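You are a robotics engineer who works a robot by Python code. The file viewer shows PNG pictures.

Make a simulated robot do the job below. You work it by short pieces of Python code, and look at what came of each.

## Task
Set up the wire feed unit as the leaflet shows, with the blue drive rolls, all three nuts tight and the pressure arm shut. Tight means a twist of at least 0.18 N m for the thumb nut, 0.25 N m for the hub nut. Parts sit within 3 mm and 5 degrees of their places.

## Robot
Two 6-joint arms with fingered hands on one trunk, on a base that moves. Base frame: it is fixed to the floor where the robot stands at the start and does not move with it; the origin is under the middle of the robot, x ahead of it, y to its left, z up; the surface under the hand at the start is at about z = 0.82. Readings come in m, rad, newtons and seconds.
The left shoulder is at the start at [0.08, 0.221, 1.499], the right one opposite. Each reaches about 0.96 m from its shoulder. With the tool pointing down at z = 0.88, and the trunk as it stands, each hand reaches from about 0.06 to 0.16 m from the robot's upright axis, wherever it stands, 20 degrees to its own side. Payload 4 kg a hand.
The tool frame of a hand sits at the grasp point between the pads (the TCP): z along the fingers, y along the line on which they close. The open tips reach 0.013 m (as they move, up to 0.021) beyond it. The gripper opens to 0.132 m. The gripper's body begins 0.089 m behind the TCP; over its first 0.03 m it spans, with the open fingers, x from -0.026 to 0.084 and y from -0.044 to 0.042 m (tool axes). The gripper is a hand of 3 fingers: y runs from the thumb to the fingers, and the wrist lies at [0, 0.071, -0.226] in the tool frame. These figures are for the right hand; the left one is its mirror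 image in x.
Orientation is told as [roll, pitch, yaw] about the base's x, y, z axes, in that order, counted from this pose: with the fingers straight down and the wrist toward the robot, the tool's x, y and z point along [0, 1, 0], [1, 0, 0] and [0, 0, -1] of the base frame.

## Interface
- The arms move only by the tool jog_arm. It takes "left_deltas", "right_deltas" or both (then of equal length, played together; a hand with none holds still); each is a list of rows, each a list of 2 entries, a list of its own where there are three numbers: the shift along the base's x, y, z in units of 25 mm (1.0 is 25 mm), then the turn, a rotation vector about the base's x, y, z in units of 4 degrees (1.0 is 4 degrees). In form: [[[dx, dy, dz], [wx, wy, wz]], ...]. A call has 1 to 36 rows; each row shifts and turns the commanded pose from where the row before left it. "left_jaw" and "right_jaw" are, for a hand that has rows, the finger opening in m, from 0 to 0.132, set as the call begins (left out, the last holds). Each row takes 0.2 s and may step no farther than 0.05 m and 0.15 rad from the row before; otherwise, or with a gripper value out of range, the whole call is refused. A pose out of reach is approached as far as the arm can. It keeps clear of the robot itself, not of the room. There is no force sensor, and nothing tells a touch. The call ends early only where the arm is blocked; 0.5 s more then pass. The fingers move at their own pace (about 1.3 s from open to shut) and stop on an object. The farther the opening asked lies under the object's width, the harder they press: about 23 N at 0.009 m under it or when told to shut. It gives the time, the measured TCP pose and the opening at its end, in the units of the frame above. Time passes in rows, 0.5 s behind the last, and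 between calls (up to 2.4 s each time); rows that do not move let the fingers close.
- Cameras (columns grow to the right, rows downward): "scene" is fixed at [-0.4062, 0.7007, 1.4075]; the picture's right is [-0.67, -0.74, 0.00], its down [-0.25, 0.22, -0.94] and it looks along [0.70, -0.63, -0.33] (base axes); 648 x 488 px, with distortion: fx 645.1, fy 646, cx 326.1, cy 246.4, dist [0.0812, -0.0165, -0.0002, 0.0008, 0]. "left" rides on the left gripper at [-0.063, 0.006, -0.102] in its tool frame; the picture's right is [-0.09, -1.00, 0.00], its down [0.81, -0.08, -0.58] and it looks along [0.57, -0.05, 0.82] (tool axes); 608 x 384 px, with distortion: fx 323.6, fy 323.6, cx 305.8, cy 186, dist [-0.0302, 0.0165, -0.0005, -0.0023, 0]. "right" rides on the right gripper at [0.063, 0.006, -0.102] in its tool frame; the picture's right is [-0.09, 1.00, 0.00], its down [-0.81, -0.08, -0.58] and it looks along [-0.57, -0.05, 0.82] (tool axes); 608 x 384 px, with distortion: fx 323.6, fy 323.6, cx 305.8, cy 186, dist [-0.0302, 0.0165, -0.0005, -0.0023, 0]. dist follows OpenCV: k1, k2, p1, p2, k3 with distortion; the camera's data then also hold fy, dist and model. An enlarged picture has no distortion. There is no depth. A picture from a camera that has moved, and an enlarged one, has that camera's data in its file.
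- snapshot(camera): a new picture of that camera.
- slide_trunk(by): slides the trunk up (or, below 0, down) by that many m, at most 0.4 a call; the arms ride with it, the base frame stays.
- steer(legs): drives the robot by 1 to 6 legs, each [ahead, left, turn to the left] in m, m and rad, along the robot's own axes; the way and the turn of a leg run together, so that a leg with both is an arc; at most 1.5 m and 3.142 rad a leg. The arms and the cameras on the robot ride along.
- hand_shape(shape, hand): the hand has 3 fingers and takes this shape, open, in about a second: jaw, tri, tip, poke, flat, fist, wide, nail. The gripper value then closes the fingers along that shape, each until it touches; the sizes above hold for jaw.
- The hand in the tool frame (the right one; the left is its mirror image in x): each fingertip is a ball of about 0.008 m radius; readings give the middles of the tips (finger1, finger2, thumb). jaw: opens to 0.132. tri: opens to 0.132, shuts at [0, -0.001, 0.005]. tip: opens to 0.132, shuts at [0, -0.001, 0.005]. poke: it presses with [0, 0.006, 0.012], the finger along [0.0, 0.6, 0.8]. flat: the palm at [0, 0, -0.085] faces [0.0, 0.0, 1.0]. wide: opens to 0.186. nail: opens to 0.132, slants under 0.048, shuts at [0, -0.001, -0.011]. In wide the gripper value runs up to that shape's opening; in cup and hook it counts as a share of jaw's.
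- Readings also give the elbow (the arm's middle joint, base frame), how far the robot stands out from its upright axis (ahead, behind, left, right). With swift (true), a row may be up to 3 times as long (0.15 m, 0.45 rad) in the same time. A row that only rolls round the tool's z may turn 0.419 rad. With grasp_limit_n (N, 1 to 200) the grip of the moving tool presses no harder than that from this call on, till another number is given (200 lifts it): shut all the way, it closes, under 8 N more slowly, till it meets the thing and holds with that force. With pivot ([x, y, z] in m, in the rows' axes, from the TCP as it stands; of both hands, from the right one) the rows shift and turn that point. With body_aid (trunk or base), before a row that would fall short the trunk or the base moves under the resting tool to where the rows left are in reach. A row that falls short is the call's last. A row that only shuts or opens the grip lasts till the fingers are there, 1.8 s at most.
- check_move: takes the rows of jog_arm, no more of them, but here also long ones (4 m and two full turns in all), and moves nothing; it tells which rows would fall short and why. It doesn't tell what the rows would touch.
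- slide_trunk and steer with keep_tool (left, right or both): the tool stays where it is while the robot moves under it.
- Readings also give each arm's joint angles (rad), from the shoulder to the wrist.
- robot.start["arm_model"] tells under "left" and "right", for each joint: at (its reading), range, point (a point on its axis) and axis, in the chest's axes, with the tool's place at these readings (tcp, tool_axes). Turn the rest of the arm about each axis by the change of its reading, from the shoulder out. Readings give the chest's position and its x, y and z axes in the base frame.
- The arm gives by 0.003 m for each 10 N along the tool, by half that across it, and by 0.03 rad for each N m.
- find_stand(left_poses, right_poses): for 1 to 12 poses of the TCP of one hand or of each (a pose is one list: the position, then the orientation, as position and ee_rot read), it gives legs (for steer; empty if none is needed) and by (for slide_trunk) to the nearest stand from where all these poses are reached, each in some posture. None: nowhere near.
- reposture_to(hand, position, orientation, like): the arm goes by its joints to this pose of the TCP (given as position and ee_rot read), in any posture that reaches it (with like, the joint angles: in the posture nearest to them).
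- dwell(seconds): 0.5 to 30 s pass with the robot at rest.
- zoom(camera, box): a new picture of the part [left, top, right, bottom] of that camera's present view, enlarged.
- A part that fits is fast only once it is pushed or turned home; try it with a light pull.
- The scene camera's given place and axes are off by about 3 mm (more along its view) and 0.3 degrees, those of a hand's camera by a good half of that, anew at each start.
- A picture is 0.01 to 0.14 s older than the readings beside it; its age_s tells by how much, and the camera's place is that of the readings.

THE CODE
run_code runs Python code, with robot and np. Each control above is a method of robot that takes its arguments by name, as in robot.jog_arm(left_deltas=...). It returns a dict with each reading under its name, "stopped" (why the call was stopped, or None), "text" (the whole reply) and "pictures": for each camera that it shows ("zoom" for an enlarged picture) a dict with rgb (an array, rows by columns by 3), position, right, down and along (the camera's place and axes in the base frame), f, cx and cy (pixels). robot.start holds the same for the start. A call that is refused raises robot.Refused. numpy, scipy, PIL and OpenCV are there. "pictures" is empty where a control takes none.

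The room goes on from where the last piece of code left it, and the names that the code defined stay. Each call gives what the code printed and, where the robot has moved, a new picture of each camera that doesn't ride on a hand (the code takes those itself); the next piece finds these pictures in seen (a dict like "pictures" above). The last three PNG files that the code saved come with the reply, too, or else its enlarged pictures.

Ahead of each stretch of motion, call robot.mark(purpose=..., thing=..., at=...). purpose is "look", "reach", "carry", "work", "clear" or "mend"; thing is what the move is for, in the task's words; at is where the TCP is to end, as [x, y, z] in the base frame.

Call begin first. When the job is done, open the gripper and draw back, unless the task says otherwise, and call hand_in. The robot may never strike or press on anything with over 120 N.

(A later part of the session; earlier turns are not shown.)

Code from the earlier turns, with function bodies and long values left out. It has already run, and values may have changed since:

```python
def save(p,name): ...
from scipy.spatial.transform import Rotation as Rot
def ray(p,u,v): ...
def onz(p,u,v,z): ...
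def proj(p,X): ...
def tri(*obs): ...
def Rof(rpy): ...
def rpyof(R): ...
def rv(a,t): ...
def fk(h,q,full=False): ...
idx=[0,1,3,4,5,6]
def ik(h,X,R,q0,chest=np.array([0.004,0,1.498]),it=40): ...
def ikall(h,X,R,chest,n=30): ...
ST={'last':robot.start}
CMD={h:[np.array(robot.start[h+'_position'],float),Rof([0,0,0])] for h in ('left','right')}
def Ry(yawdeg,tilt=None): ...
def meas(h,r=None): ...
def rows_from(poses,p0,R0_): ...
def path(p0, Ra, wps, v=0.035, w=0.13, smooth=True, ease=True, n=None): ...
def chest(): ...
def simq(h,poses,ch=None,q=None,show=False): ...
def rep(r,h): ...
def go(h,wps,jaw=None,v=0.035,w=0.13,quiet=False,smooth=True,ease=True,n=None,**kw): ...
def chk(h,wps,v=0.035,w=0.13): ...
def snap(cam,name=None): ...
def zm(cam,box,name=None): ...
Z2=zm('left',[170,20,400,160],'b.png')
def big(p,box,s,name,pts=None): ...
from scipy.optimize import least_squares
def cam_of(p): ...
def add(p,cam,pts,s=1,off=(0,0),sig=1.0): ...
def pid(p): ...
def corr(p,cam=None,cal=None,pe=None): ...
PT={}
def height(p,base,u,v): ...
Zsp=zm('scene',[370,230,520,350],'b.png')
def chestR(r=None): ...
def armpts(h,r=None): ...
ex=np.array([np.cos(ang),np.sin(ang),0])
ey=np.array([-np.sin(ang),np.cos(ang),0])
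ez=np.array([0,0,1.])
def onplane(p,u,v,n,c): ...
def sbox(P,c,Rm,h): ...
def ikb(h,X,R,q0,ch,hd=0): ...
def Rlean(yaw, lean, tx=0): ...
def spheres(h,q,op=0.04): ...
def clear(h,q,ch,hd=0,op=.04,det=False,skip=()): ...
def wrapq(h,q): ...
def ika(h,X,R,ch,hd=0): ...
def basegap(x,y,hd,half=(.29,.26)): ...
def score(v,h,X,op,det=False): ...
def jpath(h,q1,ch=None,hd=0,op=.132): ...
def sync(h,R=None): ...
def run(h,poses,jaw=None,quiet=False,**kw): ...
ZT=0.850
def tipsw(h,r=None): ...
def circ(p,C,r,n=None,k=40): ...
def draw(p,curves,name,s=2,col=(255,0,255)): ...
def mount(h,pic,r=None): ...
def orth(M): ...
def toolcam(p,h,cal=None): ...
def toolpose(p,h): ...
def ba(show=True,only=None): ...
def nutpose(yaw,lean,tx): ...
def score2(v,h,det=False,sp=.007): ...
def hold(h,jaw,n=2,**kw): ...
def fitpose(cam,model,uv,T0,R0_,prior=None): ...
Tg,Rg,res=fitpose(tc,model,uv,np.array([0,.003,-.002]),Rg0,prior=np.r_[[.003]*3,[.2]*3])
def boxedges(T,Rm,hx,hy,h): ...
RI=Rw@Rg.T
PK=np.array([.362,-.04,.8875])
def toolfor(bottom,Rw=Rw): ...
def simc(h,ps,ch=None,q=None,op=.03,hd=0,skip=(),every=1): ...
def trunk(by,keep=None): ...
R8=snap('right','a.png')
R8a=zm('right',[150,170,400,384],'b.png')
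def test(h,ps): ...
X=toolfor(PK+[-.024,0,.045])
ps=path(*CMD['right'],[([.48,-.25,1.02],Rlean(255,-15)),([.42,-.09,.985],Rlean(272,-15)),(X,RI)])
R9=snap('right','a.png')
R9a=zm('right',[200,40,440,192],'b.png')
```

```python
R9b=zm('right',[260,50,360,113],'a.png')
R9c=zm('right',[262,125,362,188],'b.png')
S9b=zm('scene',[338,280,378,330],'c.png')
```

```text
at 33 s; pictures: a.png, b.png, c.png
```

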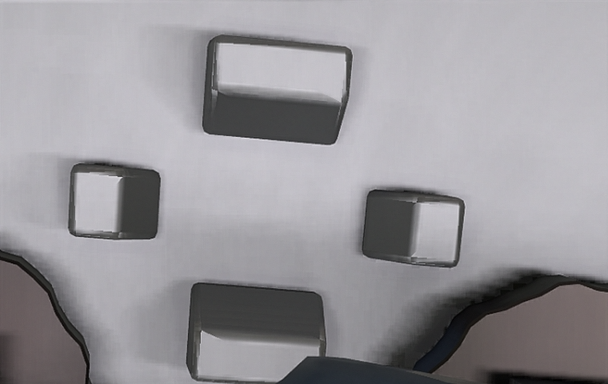

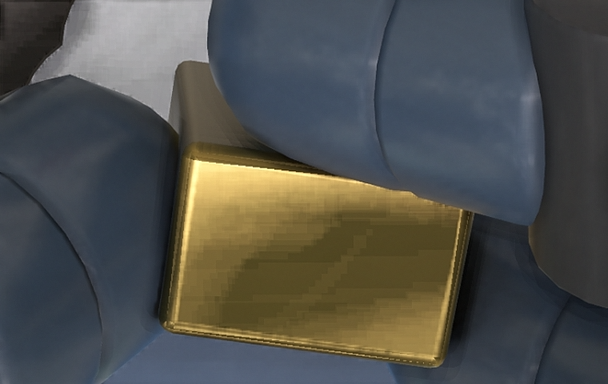

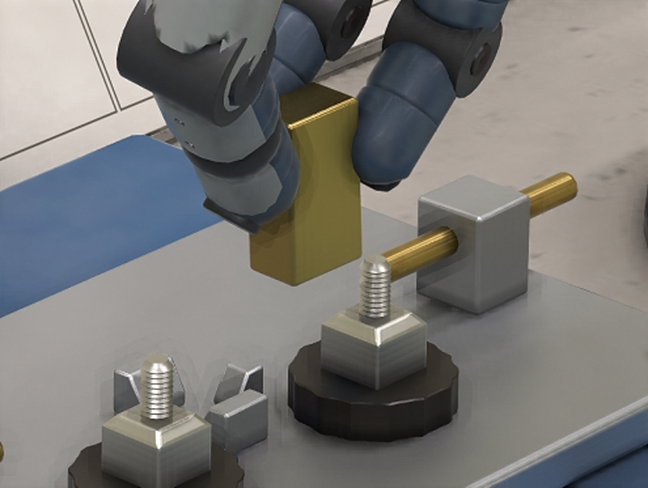

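```python
add(R9a,'right',dict(stud1=(106,214)))
add(R9,'right',dict(boltFL=(161.5,157),obFL=(443.5,112.5),obFR=(471,115.5),obBR=(477.5,86.5),obBL=(448.5,84)),sig=.7)
add(S9b,'scene',dict(stud1=(157,359),stud2=(376,259),obFL=(479,221),obFR=(529,198),obBR=(469,175),obBL=(418,197)),sig=2)
add(R8,'right',dict(brr=(256,90),boltFL=(19,376)),sig=1)
add(R8a,'right',dict(spool=(245,193))); add(Zsp,'scene',dict(spool=(308,207)),sig=1.5)
ba(only=['stud1','boltFL','plFL','obFL','obFR','obBL','obBR','spool','hubtop','brr'])
c=corr(R9b,'right'); zp=PT['plFL'][2]
far=[onz(c,203,133,zp),onz(c,335,146,zp)]; near=[onz(c,191,281,zp+.003),onz(c,323,292,zp+.003)]
lef=[onz(c,160,170,zp+.003),onz(c,157,238,zp+.003)]; rig=[onz(c,367,189,zp+.002),onz(c,361,256,zp+.002)]
for a in (far,near,lef,rig): print(np.mean(a,0)@ex,np.mean(a,0)@ey,a)
d=np.mean(lef,0)-np.mean(rig,0); d2=far[0]-far[1]+near[0]-near[1]; print(np.degrees(np.arctan2(d[1],d[0])),np.degrees(np.arctan2(d2[1],d2[0])))
PK=ex*(np.mean(far,0)+np.mean(near,0))@ex/2 if False else ex*((np.mean(far,0)+np.mean(near,0))@ex/2)+ey*((np.mean(lef,0)+np.mean(rig,0))@ey/2)+ez*zp; print(PK)
def fitmulti(views,T0,R0_,prior=None):
    def f(x):
        Rm=Rot.from_rotvec(x[3:]).as_matrix()@R0_
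        r=np.concatenate([((proj(c,np.array(m)@Rm.T+T0+x[:3])-np.array(uv))/s).ravel() for c,m,uv,s in views])
        return np.r_[r,x/prior] if prior is not None else r
    s=least_squares(f,np.zeros(6),x_scale=[.001]*3+[.02]*3)
    return T0+s.x[:3],Rot.from_rotvec(s.x[3:]).as_matrix()@R0_,s.fun.round(1)
tp,tR=toolpose(R9c,'right'); print(tp,np.degrees(rpyof(tR)),CMD['right'][0])
gx,gy,gh=.0059,.009,.032
Tw,Rww,res=fitmulti([(corr(R9c,'right'),[[gx,-gy,0],[-gx,-gy,0],[-gx,gy,0],[gx,-gy,gh]],[[186,141],[158,332],[443,371],[176,59]],2),
 (corr(S9b,'scene'),[[gx,-gy,gh],[-gx,-gy,gh],[-gx,gy,gh],[-gx,gy,0],[gx,gy,0],[-gx,-gy,0]],[[250,266],[294,286],[361,256],[358,98],[313,81],[289,127]],3)],tp+tR@Tg,tR@Rg)
print(Tw,np.degrees(rpyof(Rww)),res)
Tg=tR.T@(Tw-tp); Rg=tR.T@Rww; print(Tg)
```

```text
cost 32.8 []
scene [-0.5  1.1  1.6] [ 0.23 -0.08  0.27]; left [-0.7 -1.   1.8] [ 0.03  0.09 -0.03]; right [-0.2  0.6 -1.3] [-0.13  0.06  0.04]; 
  stud1 [ 0.3417 -0.0068  0.9182]
  boltFL [0.3127 0.038  0.8908]
  plFL [0.3023 0.049  0.887 ]
  obFL [ 0.3609 -0.1102  0.9074]
  obFR [ 0.3619 -0.1257  0.9075]
  obBL [ 0.3753 -0.108   0.9084]
  obBR [ 0.3767 -0.1242  0.9079]
  spool [ 0.3528 -0.2984  0.9017]
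  hubtop [0.3475 0.1786 0.97  ]
  brr [ 0.5412 -0.3824  0.8527]
0.36598743149012763 -0.060441631657083536 [array([ 0.3689, -0.0294,  0.887 ]), array([ 0.3696, -0.0414,  0.887 ])]
0.3532558895077914 -0.060152570680964225 [array([ 0.3561, -0.0299,  0.89  ]), array([ 0.3569, -0.042 ,  0.89  ])]
0.359677912907475 -0.05069949217414608 [array([ 0.3652, -0.0259,  0.89  ]), array([ 0.3594, -0.0264,  0.89  ])]
0.3595781606178516 -0.06952779134118496 [array([ 0.3664, -0.0447,  0.889 ]), array([ 0.3605, -0.0451,  0.889 ])]
93.59644991999798 93.6523287689619
[ 0.3629 -0.0355  0.887 ]
[ 0.3366 -0.0346  0.9579] [ 15.0524  -6.4365 -76.0241] [ 0.3372 -0.0359  0.9591]
[ 0.3368 -0.0377  0.9609] [ -1.6152  -1.8847 -90.6347] [-0.3  0.2 -0.9 -0.3  1.2  0.3 -0.1 -0.4 -0.6  1.4 -0.2  1.   1.3  0.7  0.5 -0.8  0.3 -0.9 -0.5 -0.6]
[ 0.0001  0.0034 -0.0026]
at 33 s; pictures: none, as the robot has not moved
```

```python
Rw=Ry(273.6)
def aim(h,pic,Xwant,Rwant):
    # command that should put the true tool at Xwant,Rwant, given the offset seen in pic
    tp,tR=toolpose(pic,h); return np.array(Xwant)+(CMD[h][0]-tp), (CMD[h][1]@tR.T)@Rwant
def guidetool(dz): 
    Rt=Rw@Rg.T; return PK+[0,0,dz+gh]-Rt@Tg,Rt
st2=PT['stud1']-0.06*np.array([-np.sin(np.radians(3.6)),np.cos(np.radians(3.6)),0]); print(st2)
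for dz in (0,.003,.006):
    p,R=guidetool(dz)
    for a,b in (([-.0116,.0155,.004],[-.012,.031,-.012]),([0,-.0118,.0035],[0,-.026,-.015])):
        S=np.array([p+R@(np.array(a)+(np.array(b)-a)*t) for t in np.linspace(0,1,6)])
        for s in (PT['stud1'],st2):
            ax=np.array([s-[0,0,.003+k*.002] for k in range(5)]); d=np.linalg.norm(S[:,None]-ax[None],axis=2).min(1)-.003-np.linspace(.008,.0105,6)
            print(dz,round(d.min(),4),end='; ')
    print()
X,R=aim('right',R9c,*guidetool(.013))
go('right',[(X+[-.003,0,.014],R),(X,R)],v=.014)
print(ST['last']['right_fingertips'])
R10=zm('right',[220,90,400,204],'a.png')
S10=zm('scene',[330,288,370,335],'b.png')
```

```text
[ 0.3455 -0.0667  0.9182]
0 0.0358; 0 0.0023; 0 0.0015; 0 0.0369; 
0.003 0.0358; 0.003 0.0038; 0.003 0.0037; 0.003 0.0369; 
0.006 0.0358; 0.006 0.0054; 0.006 0.006; 0.006 0.0369; 
t=34.2 right p=[ 0.3625 -0.0331  0.9303] rpy=[ 16.9   -5.04 -71.79] open=0.012 errmm=[-0.6  0.5 -0. ] erot=[ 0.07 -0.02 -0.13] stop=None chest=[0.0616, -0.031, 1.5453] q=[-0.707 -0.403  1.984  0.517 -1.141  1.726]
[[0.0122, 0.0058, 0.002], [-0.0116, 0.0155, 0.0041], [-0.0006, -0.0118, 0.0035]]
at 34 s; pictures: scene, a.png, b.png
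```

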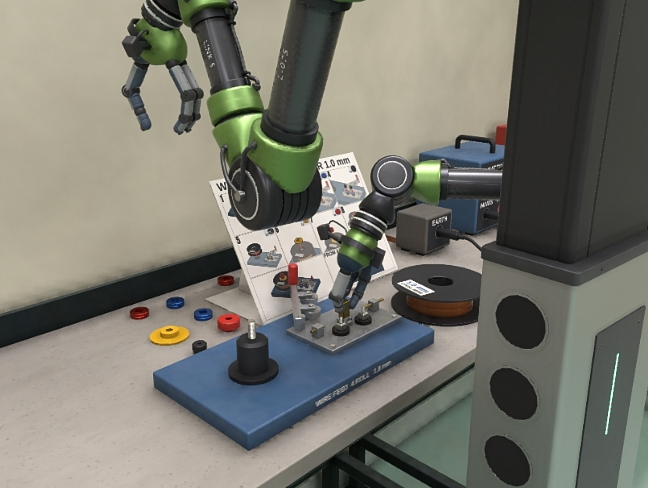

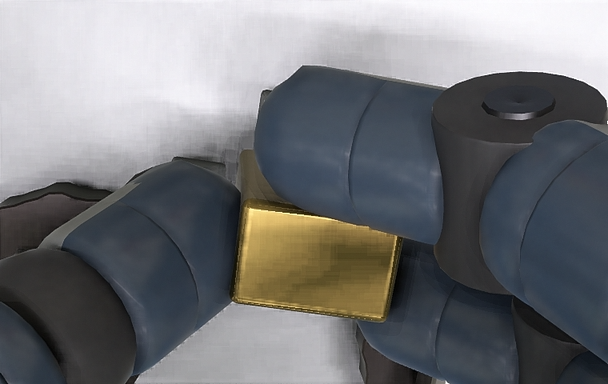

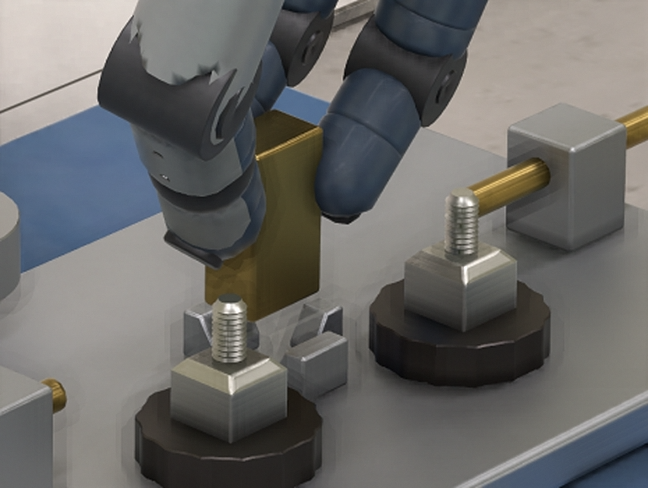

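```python
E=boxedges(PK+[0,0,.013+gh],Rw,gx,gy,gh)+boxedges(PK+[0,0,.004],Rw,gx+.0004,gy+.0004,.004)
c=corr(R10,'right'); draw(R10,[proj(c,e) for e in E],'a.png')
c=corr(S10,'scene'); draw(S10,[proj(c,e) for e in E],'b.png')
print(toolpose(R10,'right')[0],guidetool(.013)[0])
```

```text
[ 0.363  -0.0326  0.9285] [ 0.3625 -0.0323  0.9292]
at 34 s; pictures: a.png, b.png
```

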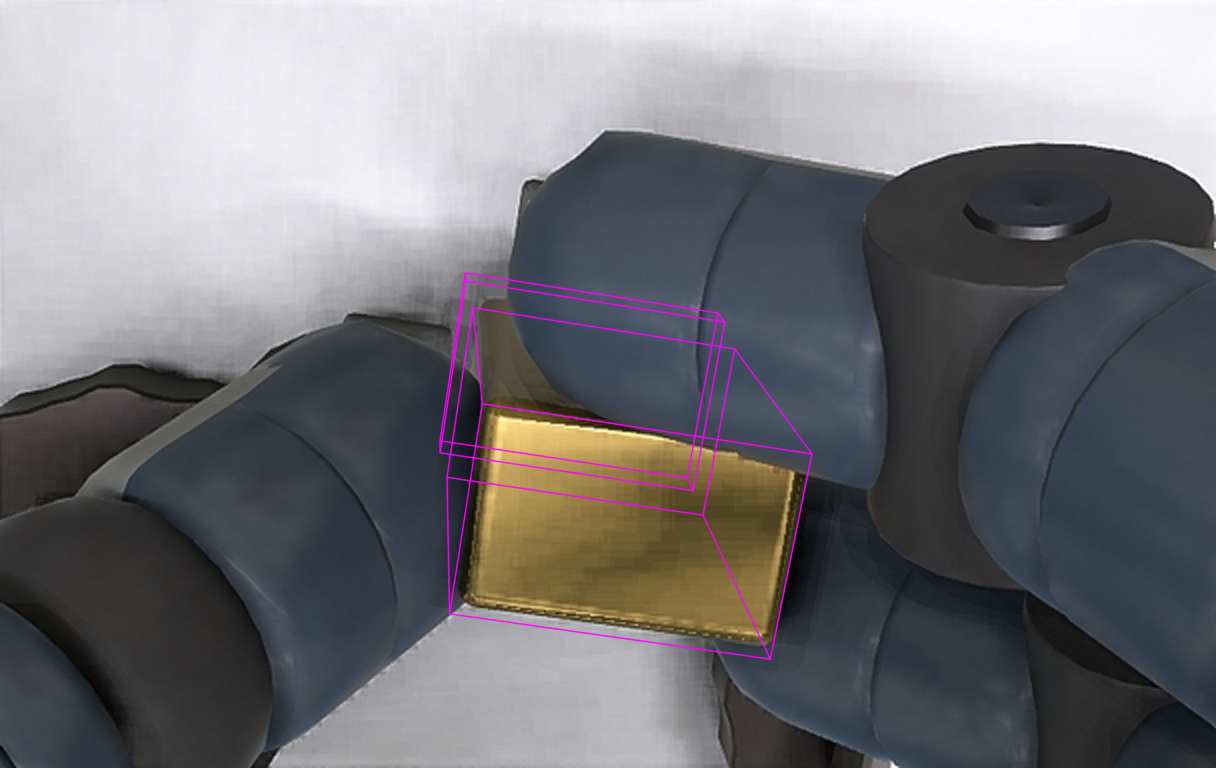

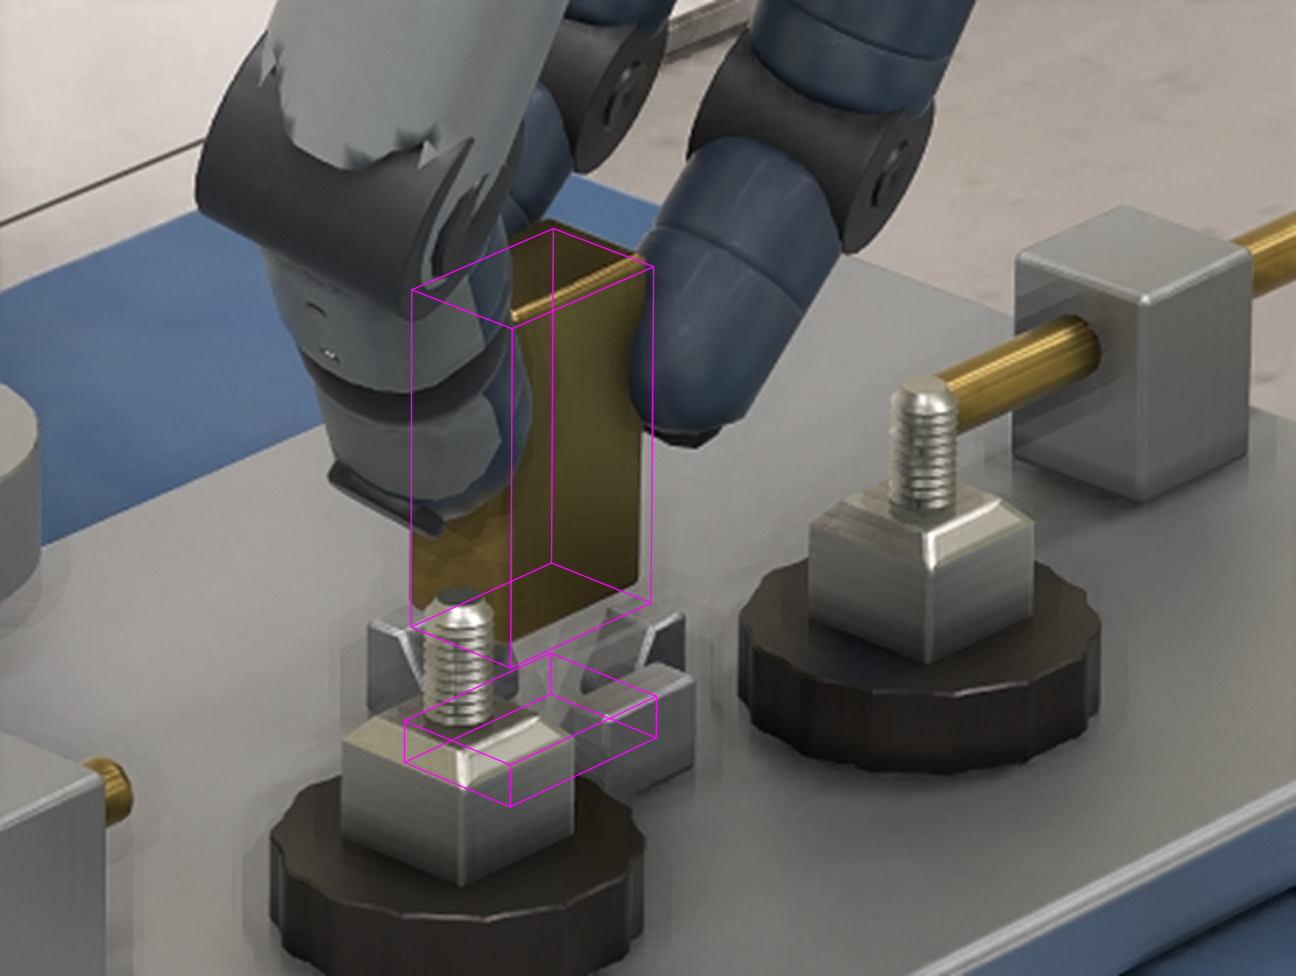

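```python
X=CMD['right'][0]+[-.0004,.0002,-.0138]
robot.mark(purpose='carry',thing='brass wire guide',at=X.tolist())
go('right',[(X,CMD['right'][1])],v=.004)
print(ST['last']['right_fingertips'])
R11=zm('right',[220,90,400,204],'a.png')
S11=zm('scene',[330,288,370,335])
gh=.0305
E=boxedges(PK+[0,0,gh],Rw,gx-.0002,gy-.0002,gh)
c=corr(S11,'scene'); draw(S11,[proj(c,e) for e in E],'b.png')
```

```text
t=35.4 right p=[ 0.3617 -0.0329  0.9179] rpy=[ 16.84  -4.93 -71.85] open=0.0121 errmm=[-1.   0.5  1.4] erot=[ 0.16  0.07 -0.2 ] stop=None chest=[0.0614, -0.031, 1.5453] q=[-0.707 -0.398  1.944  0.524 -1.11   1.709]
[[0.0122, 0.0058, 0.002], [-0.0116, 0.0155, 0.0041], [-0.0006, -0.0118, 0.0035]]
at 35 s; pictures: scene, a.png, b.png
```

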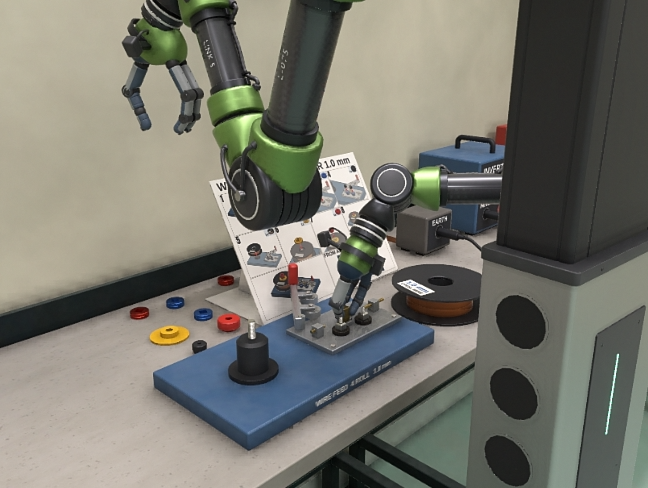

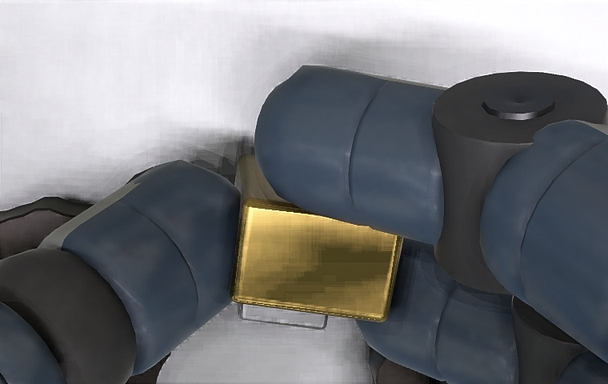

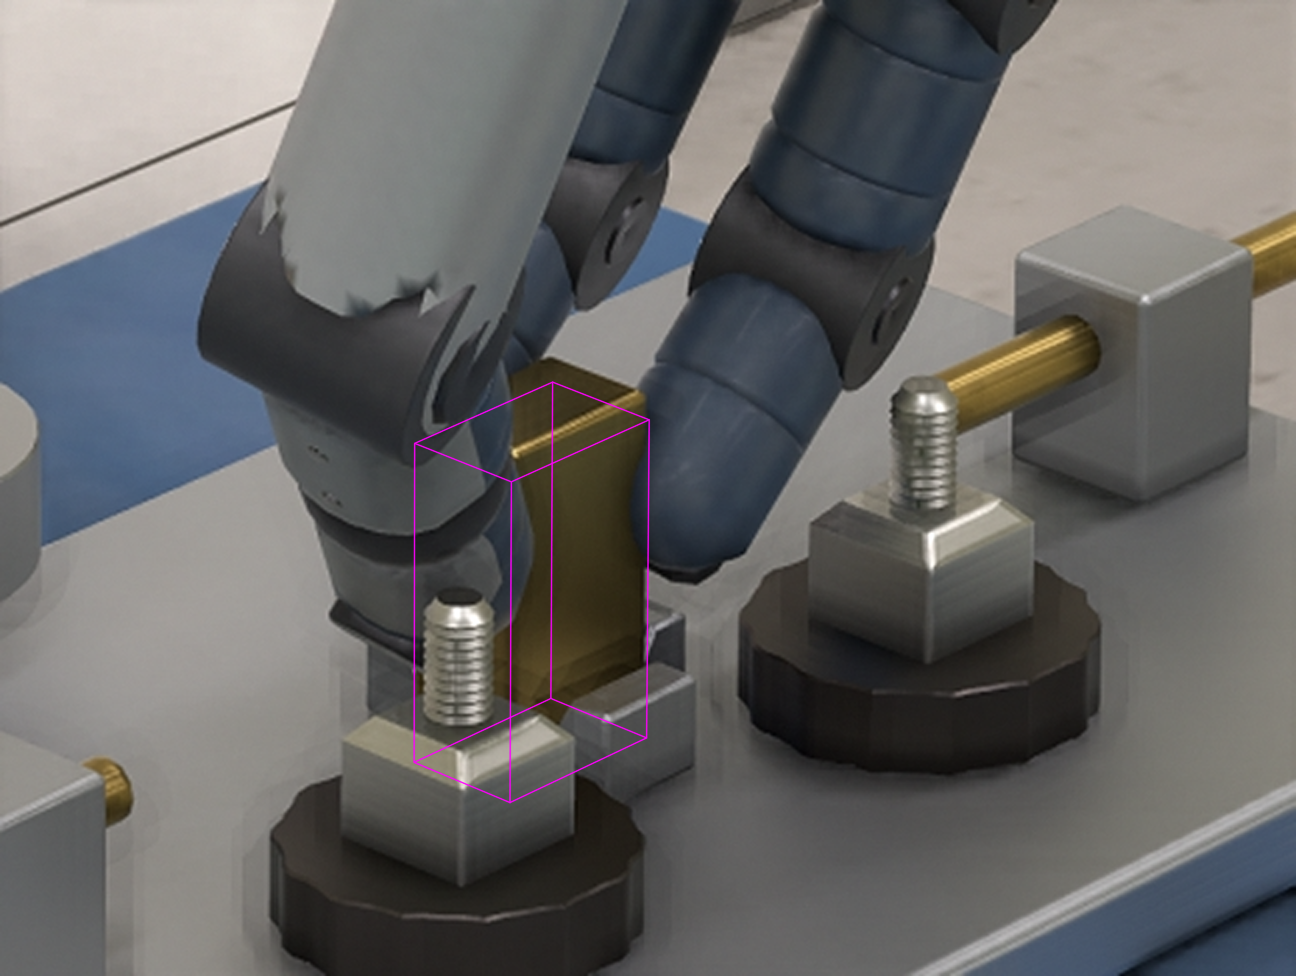

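```python
z0=toolpose(R11,'right')[0]
robot.mark(purpose='work',thing='brass wire guide',at=(CMD['right'][0]+[0,0,-.003]).tolist())
go('right',[(CMD['right'][0]+[0,0,-.003],CMD['right'][1])],v=.003)
R12=zm('right',[220,90,400,204],'a.png'); print(z0,toolpose(R12,'right')[0],ST['last']['right_fingertips'])
S12=zm('scene',[330,288,370,335])
c=corr(S12,'scene'); draw(S12,[proj(c,e) for e in E],'b.png')
```

```text
t=36.2 right p=[ 0.3607 -0.0328  0.9159] rpy=[ 16.96  -4.98 -71.91] open=0.0121 errmm=[-2.   0.6  2.4] erot=[ 0.15 -0.05 -0.24] stop=None chest=[0.0607, -0.0313, 1.5459] q=[-0.709 -0.398  1.941  0.525 -1.103  1.707]
[ 0.3624 -0.0327  0.9173] [ 0.3629 -0.0306  0.9172] [[0.0122, 0.0058, 0.002], [-0.0116, 0.0155, 0.0041], [-0.0006, -0.0118, 0.0035]]
at 36 s; pictures: scene, a.png, b.png
```

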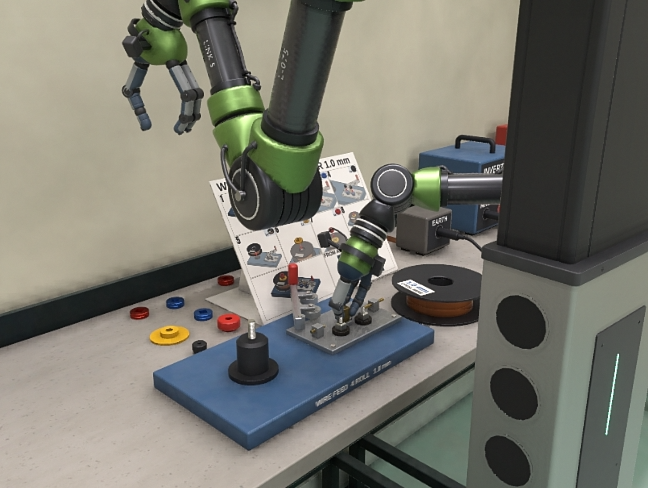

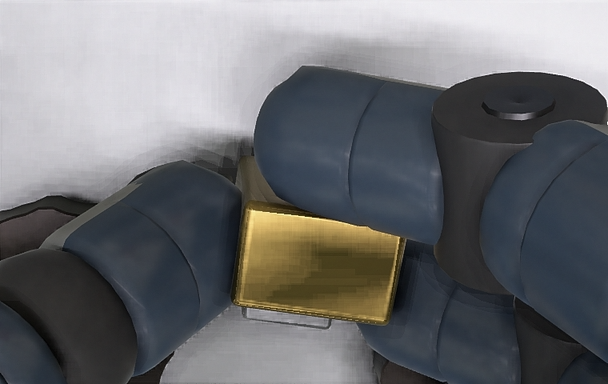

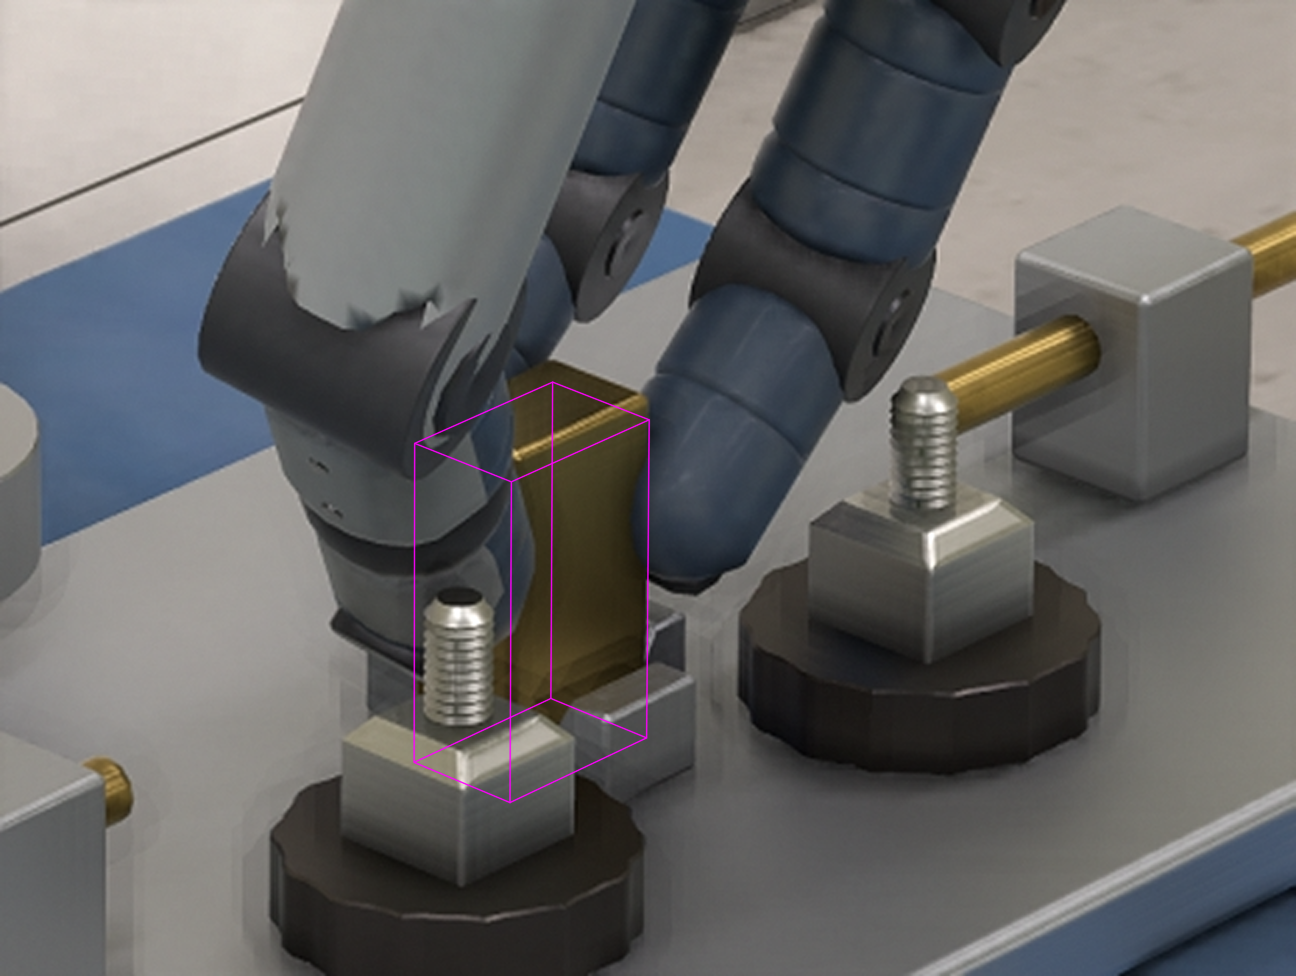

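```python
p0,Rr=CMD['right']
robot.mark(purpose='clear',thing='brass wire guide',at=(p0+[0,0,.06]).tolist())
run('right',[(p0+[0,0,.003],Rr)],jaw=0.023)
go('right',[(p0+[0,0,.03],Rr),(p0+[-.005,-.012,.065],Rlean(280,-15))],v=.02)
R13=snap('right','a.png')
R13a=zm('right',[200,20,440,172],'b.png')
S13=zm('scene',[325,295,380,340])
c=corr(S13,'scene'); draw(S13,[proj(c,e) for e in E],'c.png')
```

```text
t=37.0 right p=[ 0.3627 -0.0332  0.9166] rpy=[ 16.9   -5.04 -71.91] open=0.0206 errmm=[0.  0.2 0.1] erot=[ 0.07 -0.02 -0.25] stop=None chest=[0.0617, -0.03, 1.546] q=[-0.707 -0.4    1.941  0.525 -1.107  1.705]
t=38.5 right p=[ 0.3584 -0.0456  0.9785] rpy=[ 14.73  -0.06 -80.1 ] open=0.0237 errmm=[ 0.7 -0.2 -0. ] erot=[-0.1   0.26 -0.1 ] stop=None chest=[0.0613, -0.0294, 1.5461] q=[-0.635 -0.45   2.147  0.55  -1.197  1.866]
at 39 s; pictures: scene, a.png, b.png, c.png
```

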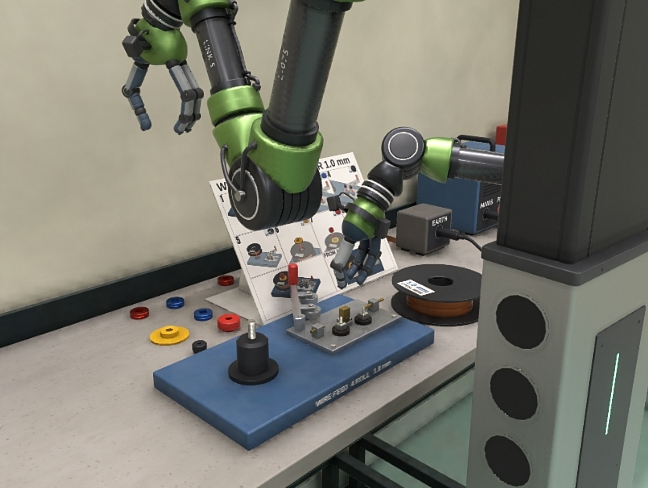

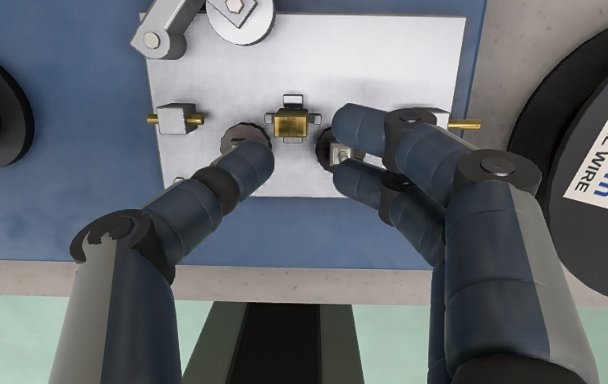

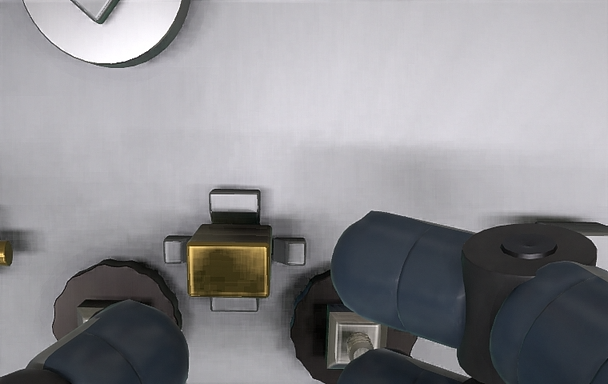

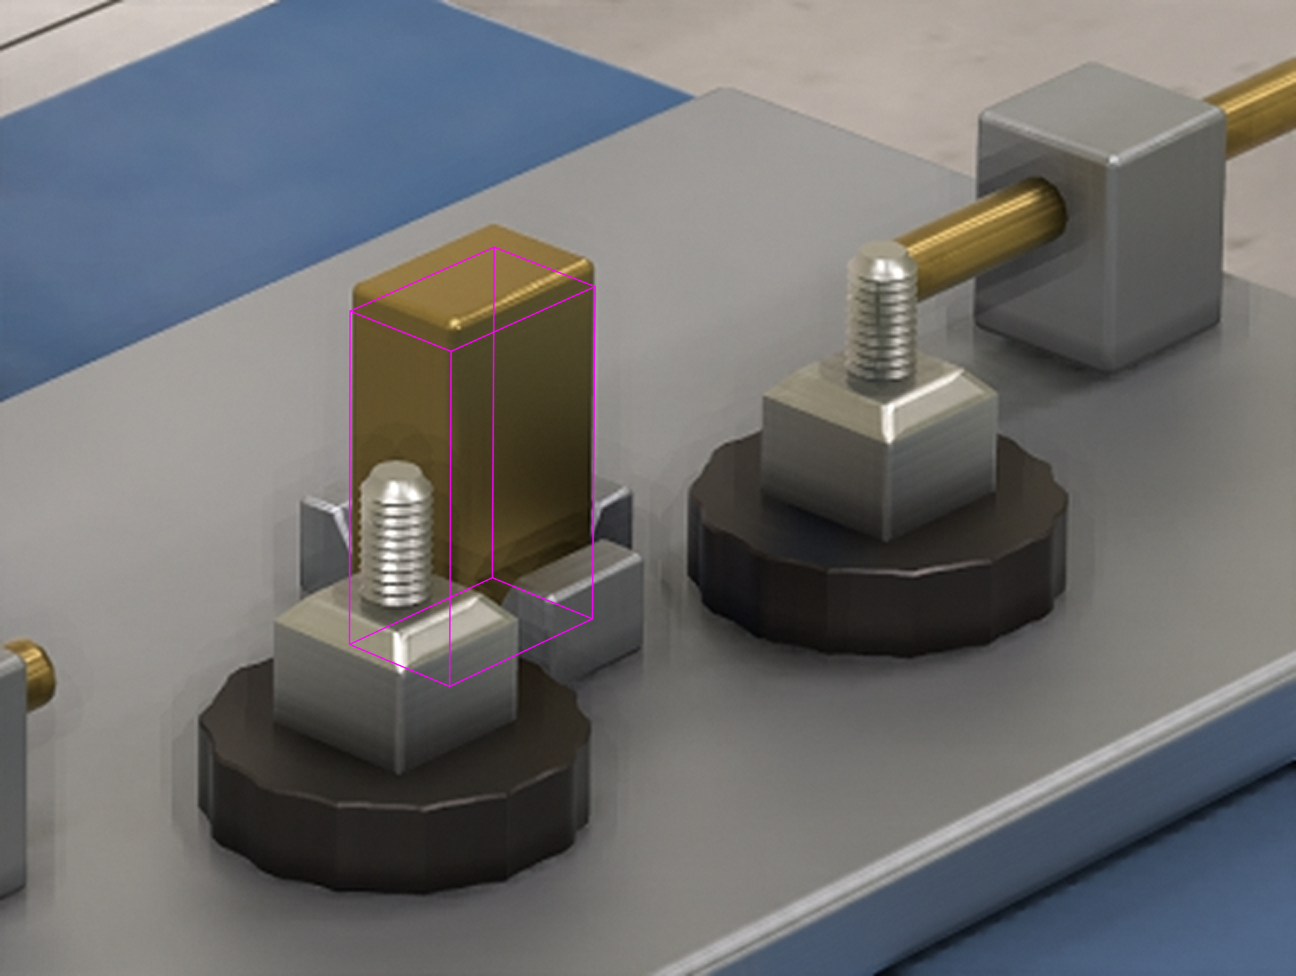

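```python
def ba_set_sp(): pass
src=None
c=corr(Z2,'left'); zr=ZT+.012
def sqang(P):
    P=np.array(P); a=[np.degrees(np.arctan2(*(P[(i+1)%4]-P[i])[[1,0]])) for i in range(4)]
    return np.degrees(np.angle(np.mean(np.exp(4j*np.radians(a)))))/4, np.mean([np.linalg.norm(P[(i+1)%4]-P[i]) for i in range(4)]), P.mean(0)
for n,uv in dict(blue2=[(116,96),(152,127),(128,160),(91,130)],blue1=[(383,181),(404,214),(371,237),(347,203)]).items():
    print(n,sqang([onz(c,*a,zr) for a in uv]))
print('dia',np.linalg.norm(onz(c,324,205,zr)-onz(c,428,207,zr)))
c=corr(R9a); print('shaft1',sqang([onz(c,*a,.9035) for a in [(79,163),(151,167),(147,240),(76,235)]]))
c=corr(S13,'scene'); h2=lambda u,v:((u+.5)/2-.5,(v+.5)/2-.5)
s1=PT['stud1']; a36=np.radians(3.6); ux=np.array([np.cos(a36),np.sin(a36),0]); uy=np.array([-np.sin(a36),np.cos(a36),0])
cor=s1-.006*ux+.006*uy
for n,v in dict(sqbot=(399,772),sqtop=(400,668),ch=(400,632)).items(): print(n,height(c,cor,*h2(*v)))
print('stud2',onz(c,*h2(882,249),s1[2]),'stud1',onz(c,*h2(397,469),s1[2]))
c=corr(R13,'right'); print('inlet',[onz(c,*a,.908) for a in[(157,105),(184,105),(185,134),(159,134)]],onz(c,203,121,.901),'pivot',onz(c,151,40,.914))
c=corr(R9); print('outlet tip',onz(c,404,94,.901))
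for nm in('blue2','blue1'):
  for yaw in (150,165,175,180,185,195,210):
    X=np.r_[PT[nm][:2],ZT+.0135]; q,o=ika('left',X,Ry(yaw),chest()); print(nm,yaw,q[idx].round(2),round(o,3),clear('left',q,chest(),op=.045,det=True)[:2])
```

```text
blue2 (np.float64(-17.059866603413948), np.float64(0.014424645471419511), array([0.6337, 0.0953, 0.862 ]))
blue1 (np.float64(-30.546554353365945), np.float64(0.014374034401222873), array([0.7216, 0.1073, 0.862 ]))
dia 0.03622884982763258
shaft1 (np.float64(3.446896694377398), np.float64(0.014657692565754478), array([ 0.3419, -0.0068,  0.9035]))
sqbot [ 0.3353 -0.0012  0.8957]
sqtop [ 0.3353 -0.0012  0.905 ]
ch [ 0.3353 -0.0012  0.9082]
stud2 [ 0.3457 -0.0664  0.9182] stud1 [ 0.3422 -0.0074  0.9182]
inlet [array([0.3661, 0.0412, 0.908 ]), array([0.3674, 0.0258, 0.908 ]), array([0.3507, 0.026 , 0.908 ]), array([0.3495, 0.0413, 0.908 ])] [0.3579 0.0175 0.901 ] pivot [0.3998 0.0391 0.914 ]
outlet tip [ 0.3669 -0.0886  0.901 ]
blue2 150 [-0.14  0.19  1.2   0.35 -0.77  2.58] 0 [(0.0243, 'leaf', 'flange'), (0.0394, 'table', 'tip')]
blue2 165 [-0.18  0.18  1.22  0.08 -0.71  3.02] 0 [(0.0226, 'leaf', 'flange'), (0.0394, 'table', 'tip')]
blue2 175 [-0.21  0.18  1.22 -0.12 -0.71 -2.96] 0 [(0.0214, 'leaf', 'flange'), (0.0394, 'table', 'tip')]
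blue2 180 [-0.22  0.18  1.21 -0.21 -0.73 -2.81] 0 [(0.02, 'leaf', 'link6'), (0.0394, 'table', 'tip')]
blue2 185 [-0.23  0.19  1.21 -0.3  -0.75 -2.67] 0 [(0.0168, 'leaf', 'link6'), (0.0394, 'table', 'tip')]
blue2 195 [-0.26  0.2   1.19 -0.45 -0.82 -2.41] 0 [(0.0101, 'leaf', 'link6'), (0.0395, 'table', 'tip')]
blue2 210 [-0.29  0.24  1.14 -0.6  -0.96 -2.08] 0 [(-0.0004, 'leaf', 'link6'), (0.0395, 'table', 'tip')]
blue1 150 [-0.09  0.5   0.73  0.46 -0.65  2.42] 0 [(0.0178, 'splash', 'knuckle'), (0.0373, 'leaf', 'wrist')]
blue1 165 [-0.13  0.48  0.77  0.16 -0.57  2.9 ] 0 [(0.0115, 'splash', 'knuckle'), (0.0191, 'leaf', 'wrist')]
blue1 175 [-0.15  0.48  0.78 -0.07 -0.57 -3.03] 0 [(0.0073, 'leaf', 'wrist'), (0.0093, 'splash', 'knuckle')]
blue1 180 [-0.16  0.48  0.77 -0.19 -0.58 -2.86] 0 [(0.0016, 'leaf', 'wrist'), (0.0087, 'splash', 'knuckle')]
blue1 185 [-0.17  0.48  0.76 -0.3  -0.6  -2.69] 0 [(-0.0038, 'leaf', 'wrist'), (0.0086, 'splash', 'knuckle')]
blue1 195 [-0.2   0.51  0.73 -0.48 -0.65 -2.39] 0 [(-0.0143, 'leaf', 'wrist'), (0.0096, 'splash', 'knuckle')]
blue1 210 [-0.22  0.56  0.63 -0.67 -0.77 -2.  ] 0 [(-0.0283, 'leaf', 'wrist'), (0.0141, 'splash', 'knuckle')]
at 39 s; pictures: none, as the robot has not moved
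```

```python
def run2(pl,pr,lj=None,rj=None,**kw):
    n=max(len(pl),len(pr)); pl=pl+[pl[-1]]*(n-len(pl)); pr=pr+[pr[-1]]*(n-len(pr))
    a=dict(left_deltas=rows_from(pl,*CMD['left']),right_deltas=rows_from(pr,*CMD['right']))
    t=robot.check_move(**a)['text']
    if 'every row is in reach' not in t or 'fall short' in t: raise RuntimeError(t)
    if lj is not None: a['left_jaw']=lj
    if rj is not None: a['right_jaw']=rj
    r=robot.jog_arm(**a,**kw); ST['last']=r
    CMD['left']=[pl[-1][0].copy(),pl[-1][1].copy()]; CMD['right']=[pr[-1][0].copy(),pr[-1][1].copy()]
    rep(r,'left');rep(r,'right')
    if r['stopped'] or 'out of reach' in r['text']:
        print(r['text']); sync('left');sync('right'); raise RuntimeError('stopped')
    return r
B2=np.array([.6337,.0953,ZT+.0135]); Y2=179
pl=path(*CMD['left'],[([.60,.14,1.03],Ry(188)),(B2+[0,.012,.065],Ry(Y2))])
pr=path(*CMD['right'],[([.43,-.10,1.0],Rlean(268,-13)),([.48,-.24,1.02],Rlean(255,-12)),([.47,-.34,1.03],Rlean(250,-10))])
q=simc('left',pl,op=.045); test('right',pr)
```

```text
[0.534 0.197 1.241] [-0.08  0.24  2.36 -0.37 -1.95 -2.85] m 0.06 e 0.0 [(0.1498, 'hub', 'elbow'), (0.2153, 'wall', 'knuckle')]
[0.543 0.189 1.211] [-0.09  0.18  2.31 -0.33 -1.84 -2.83] m 0.16 e 0.0 [(0.1497, 'hub', 'elbow'), (0.1977, 'leaf', 'tip')]
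[0.552 0.181 1.181] [-0.1   0.14  2.25 -0.31 -1.74 -2.82] m 0.18 e 0.0 [(0.1518, 'hub', 'elbow'), (0.174, 'leaf', 'tip')]
[0.562 0.173 1.15 ] [-0.12  0.11  2.18 -0.28 -1.64 -2.81] m 0.19 e 0.0 [(0.1536, 'leaf', 'tip'), (0.1545, 'hub', 'elbow')]
[0.571 0.165 1.12 ] [-0.13  0.08  2.11 -0.26 -1.54 -2.82] m 0.19 e 0.0 [(0.1357, 'leaf', 'f2'), (0.1571, 'hub', 'elbow')]
[0.581 0.156 1.09 ] [-0.14  0.07  2.03 -0.24 -1.44 -2.82] m 0.18 e 0.0 [(0.1196, 'leaf', 'tip'), (0.1574, 'hub', 'fore')]
[0.59  0.148 1.06 ] [-0.15  0.06  1.94 -0.22 -1.34 -2.83] m 0.17 e 0.0 [(0.1016, 'leaf', 'tip'), (0.1512, 'hub', 'fore')]
[0.6  0.14 1.03] [-0.16  0.07  1.85 -0.2  -1.25 -2.85] m 0.15 e 0.0 [(0.0797, 'leaf', 'palm'), (0.1408, 'hub', 'fore')]
[0.61  0.131 1.001] [-0.17  0.08  1.75 -0.18 -1.15 -2.86] m 0.14 e 0.0 [(0.0614, 'leaf', 'palm'), (0.1311, 'hub', 'fore')]
[0.619 0.121 0.971] [-0.18  0.1   1.64 -0.17 -1.06 -2.88] m 0.12 e 0.0 [(0.0466, 'leaf', 'palm'), (0.1221, 'hub', 'fore')]
[0.629 0.112 0.942] [-0.19  0.13  1.52 -0.15 -0.96 -2.91] m 0.09 e 0.0 [(0.0356, 'leaf', 'flange'), (0.1139, 'hub', 'fore')]
[0.634 0.107 0.928] [-0.19  0.14  1.46 -0.14 -0.92 -2.92] m 0.08 e 0.0 [(0.0296, 'leaf', 'flange'), (0.1045, 'table', 'tip')]
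11 every row is in reach
at 39 s; pictures: scene
```

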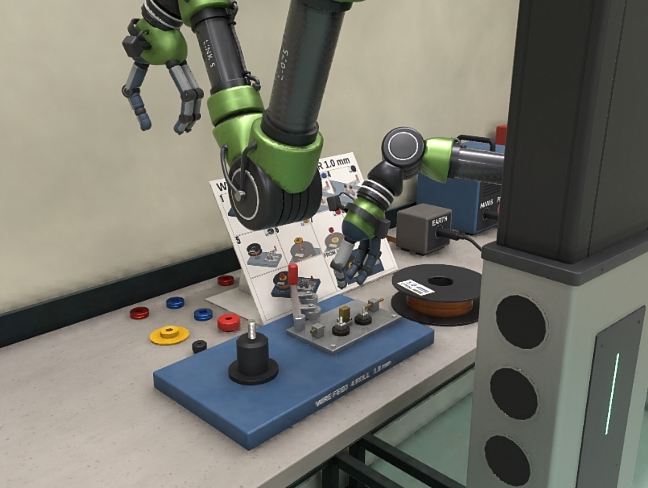

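```python
robot.mark(purpose='reach',thing='blue drive roll',at=B2.tolist())
run2(pl,pr,lj=0.046)
print(ST['last']['left_fingertips'])
L4=snap('left','a.png')
L4a=zm('left',[170,50,450,227],'b.png')
Rp=snap('right','c.png')
```

```text
t=41.5 left p=[0.6325 0.108  0.9303] rpy=[  0.17   0.06 179.34] open=0.0467 errmm=[-1.2  0.7  1.8] erot=[-0.17 -0.05  0.34] stop=None chest=[0.0618, -0.0298, 1.5461] q=[-0.187  0.126  1.492 -0.138 -0.93  -2.92 ]
t=41.5 right p=[ 0.4692 -0.3394  1.0276] rpy=[  10.03    0.06 -110.12] open=0.0238 errmm=[-0.8  0.6 -2.4] erot=[ 0.04 -0.04 -0.12] stop=None chest=[0.0618, -0.0298, 1.5461] q=[ 0.485 -0.187  2.103  0.735 -1.785  1.583]
[[-0.0117, 0.0312, 0.0047], [0.0119, 0.0305, 0.005], [-0.0002, -0.0328, 0.0039]]
at 41 s; pictures: scene, a.png, b.png, c.png
```

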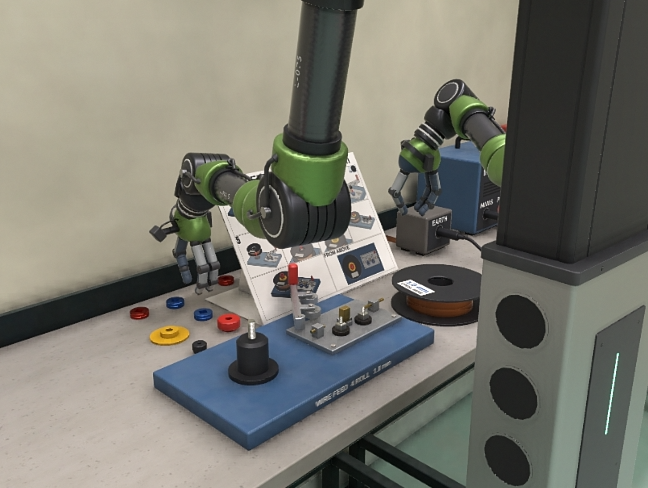

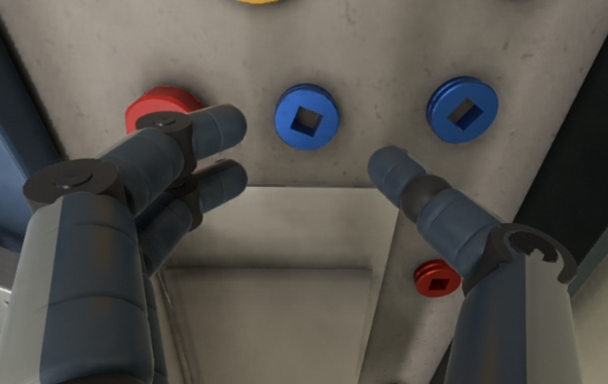

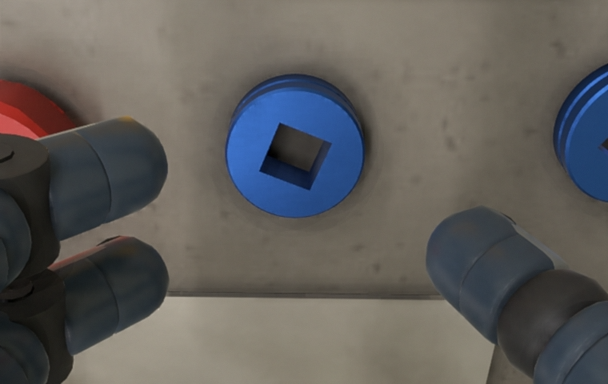

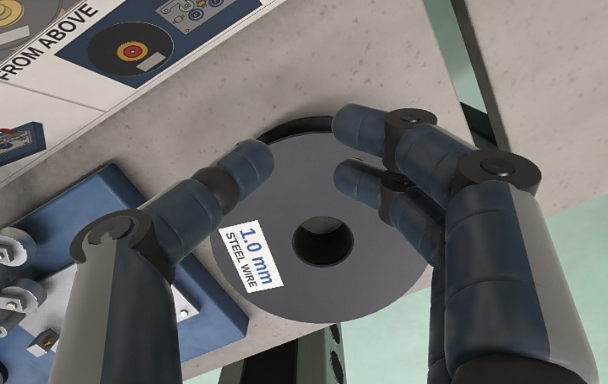

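```python
tc=toolcam(L4a,'left'); T=np.array([[-.012,.031,.0047],[.012,.031,.0047],[0,-.0323,.0042]])
print(proj(tc,T)); draw(L4a,[circ(tc,t,.008) for t in T],'a.png')
L4b=zm('left',[400,60,530,160],'b.png')
```

```text
[[116.3514 167.0323]
 [123.1789 288.1163]
 [480.5794 261.6285]]
at 41 s; pictures: a.png, b.png
```

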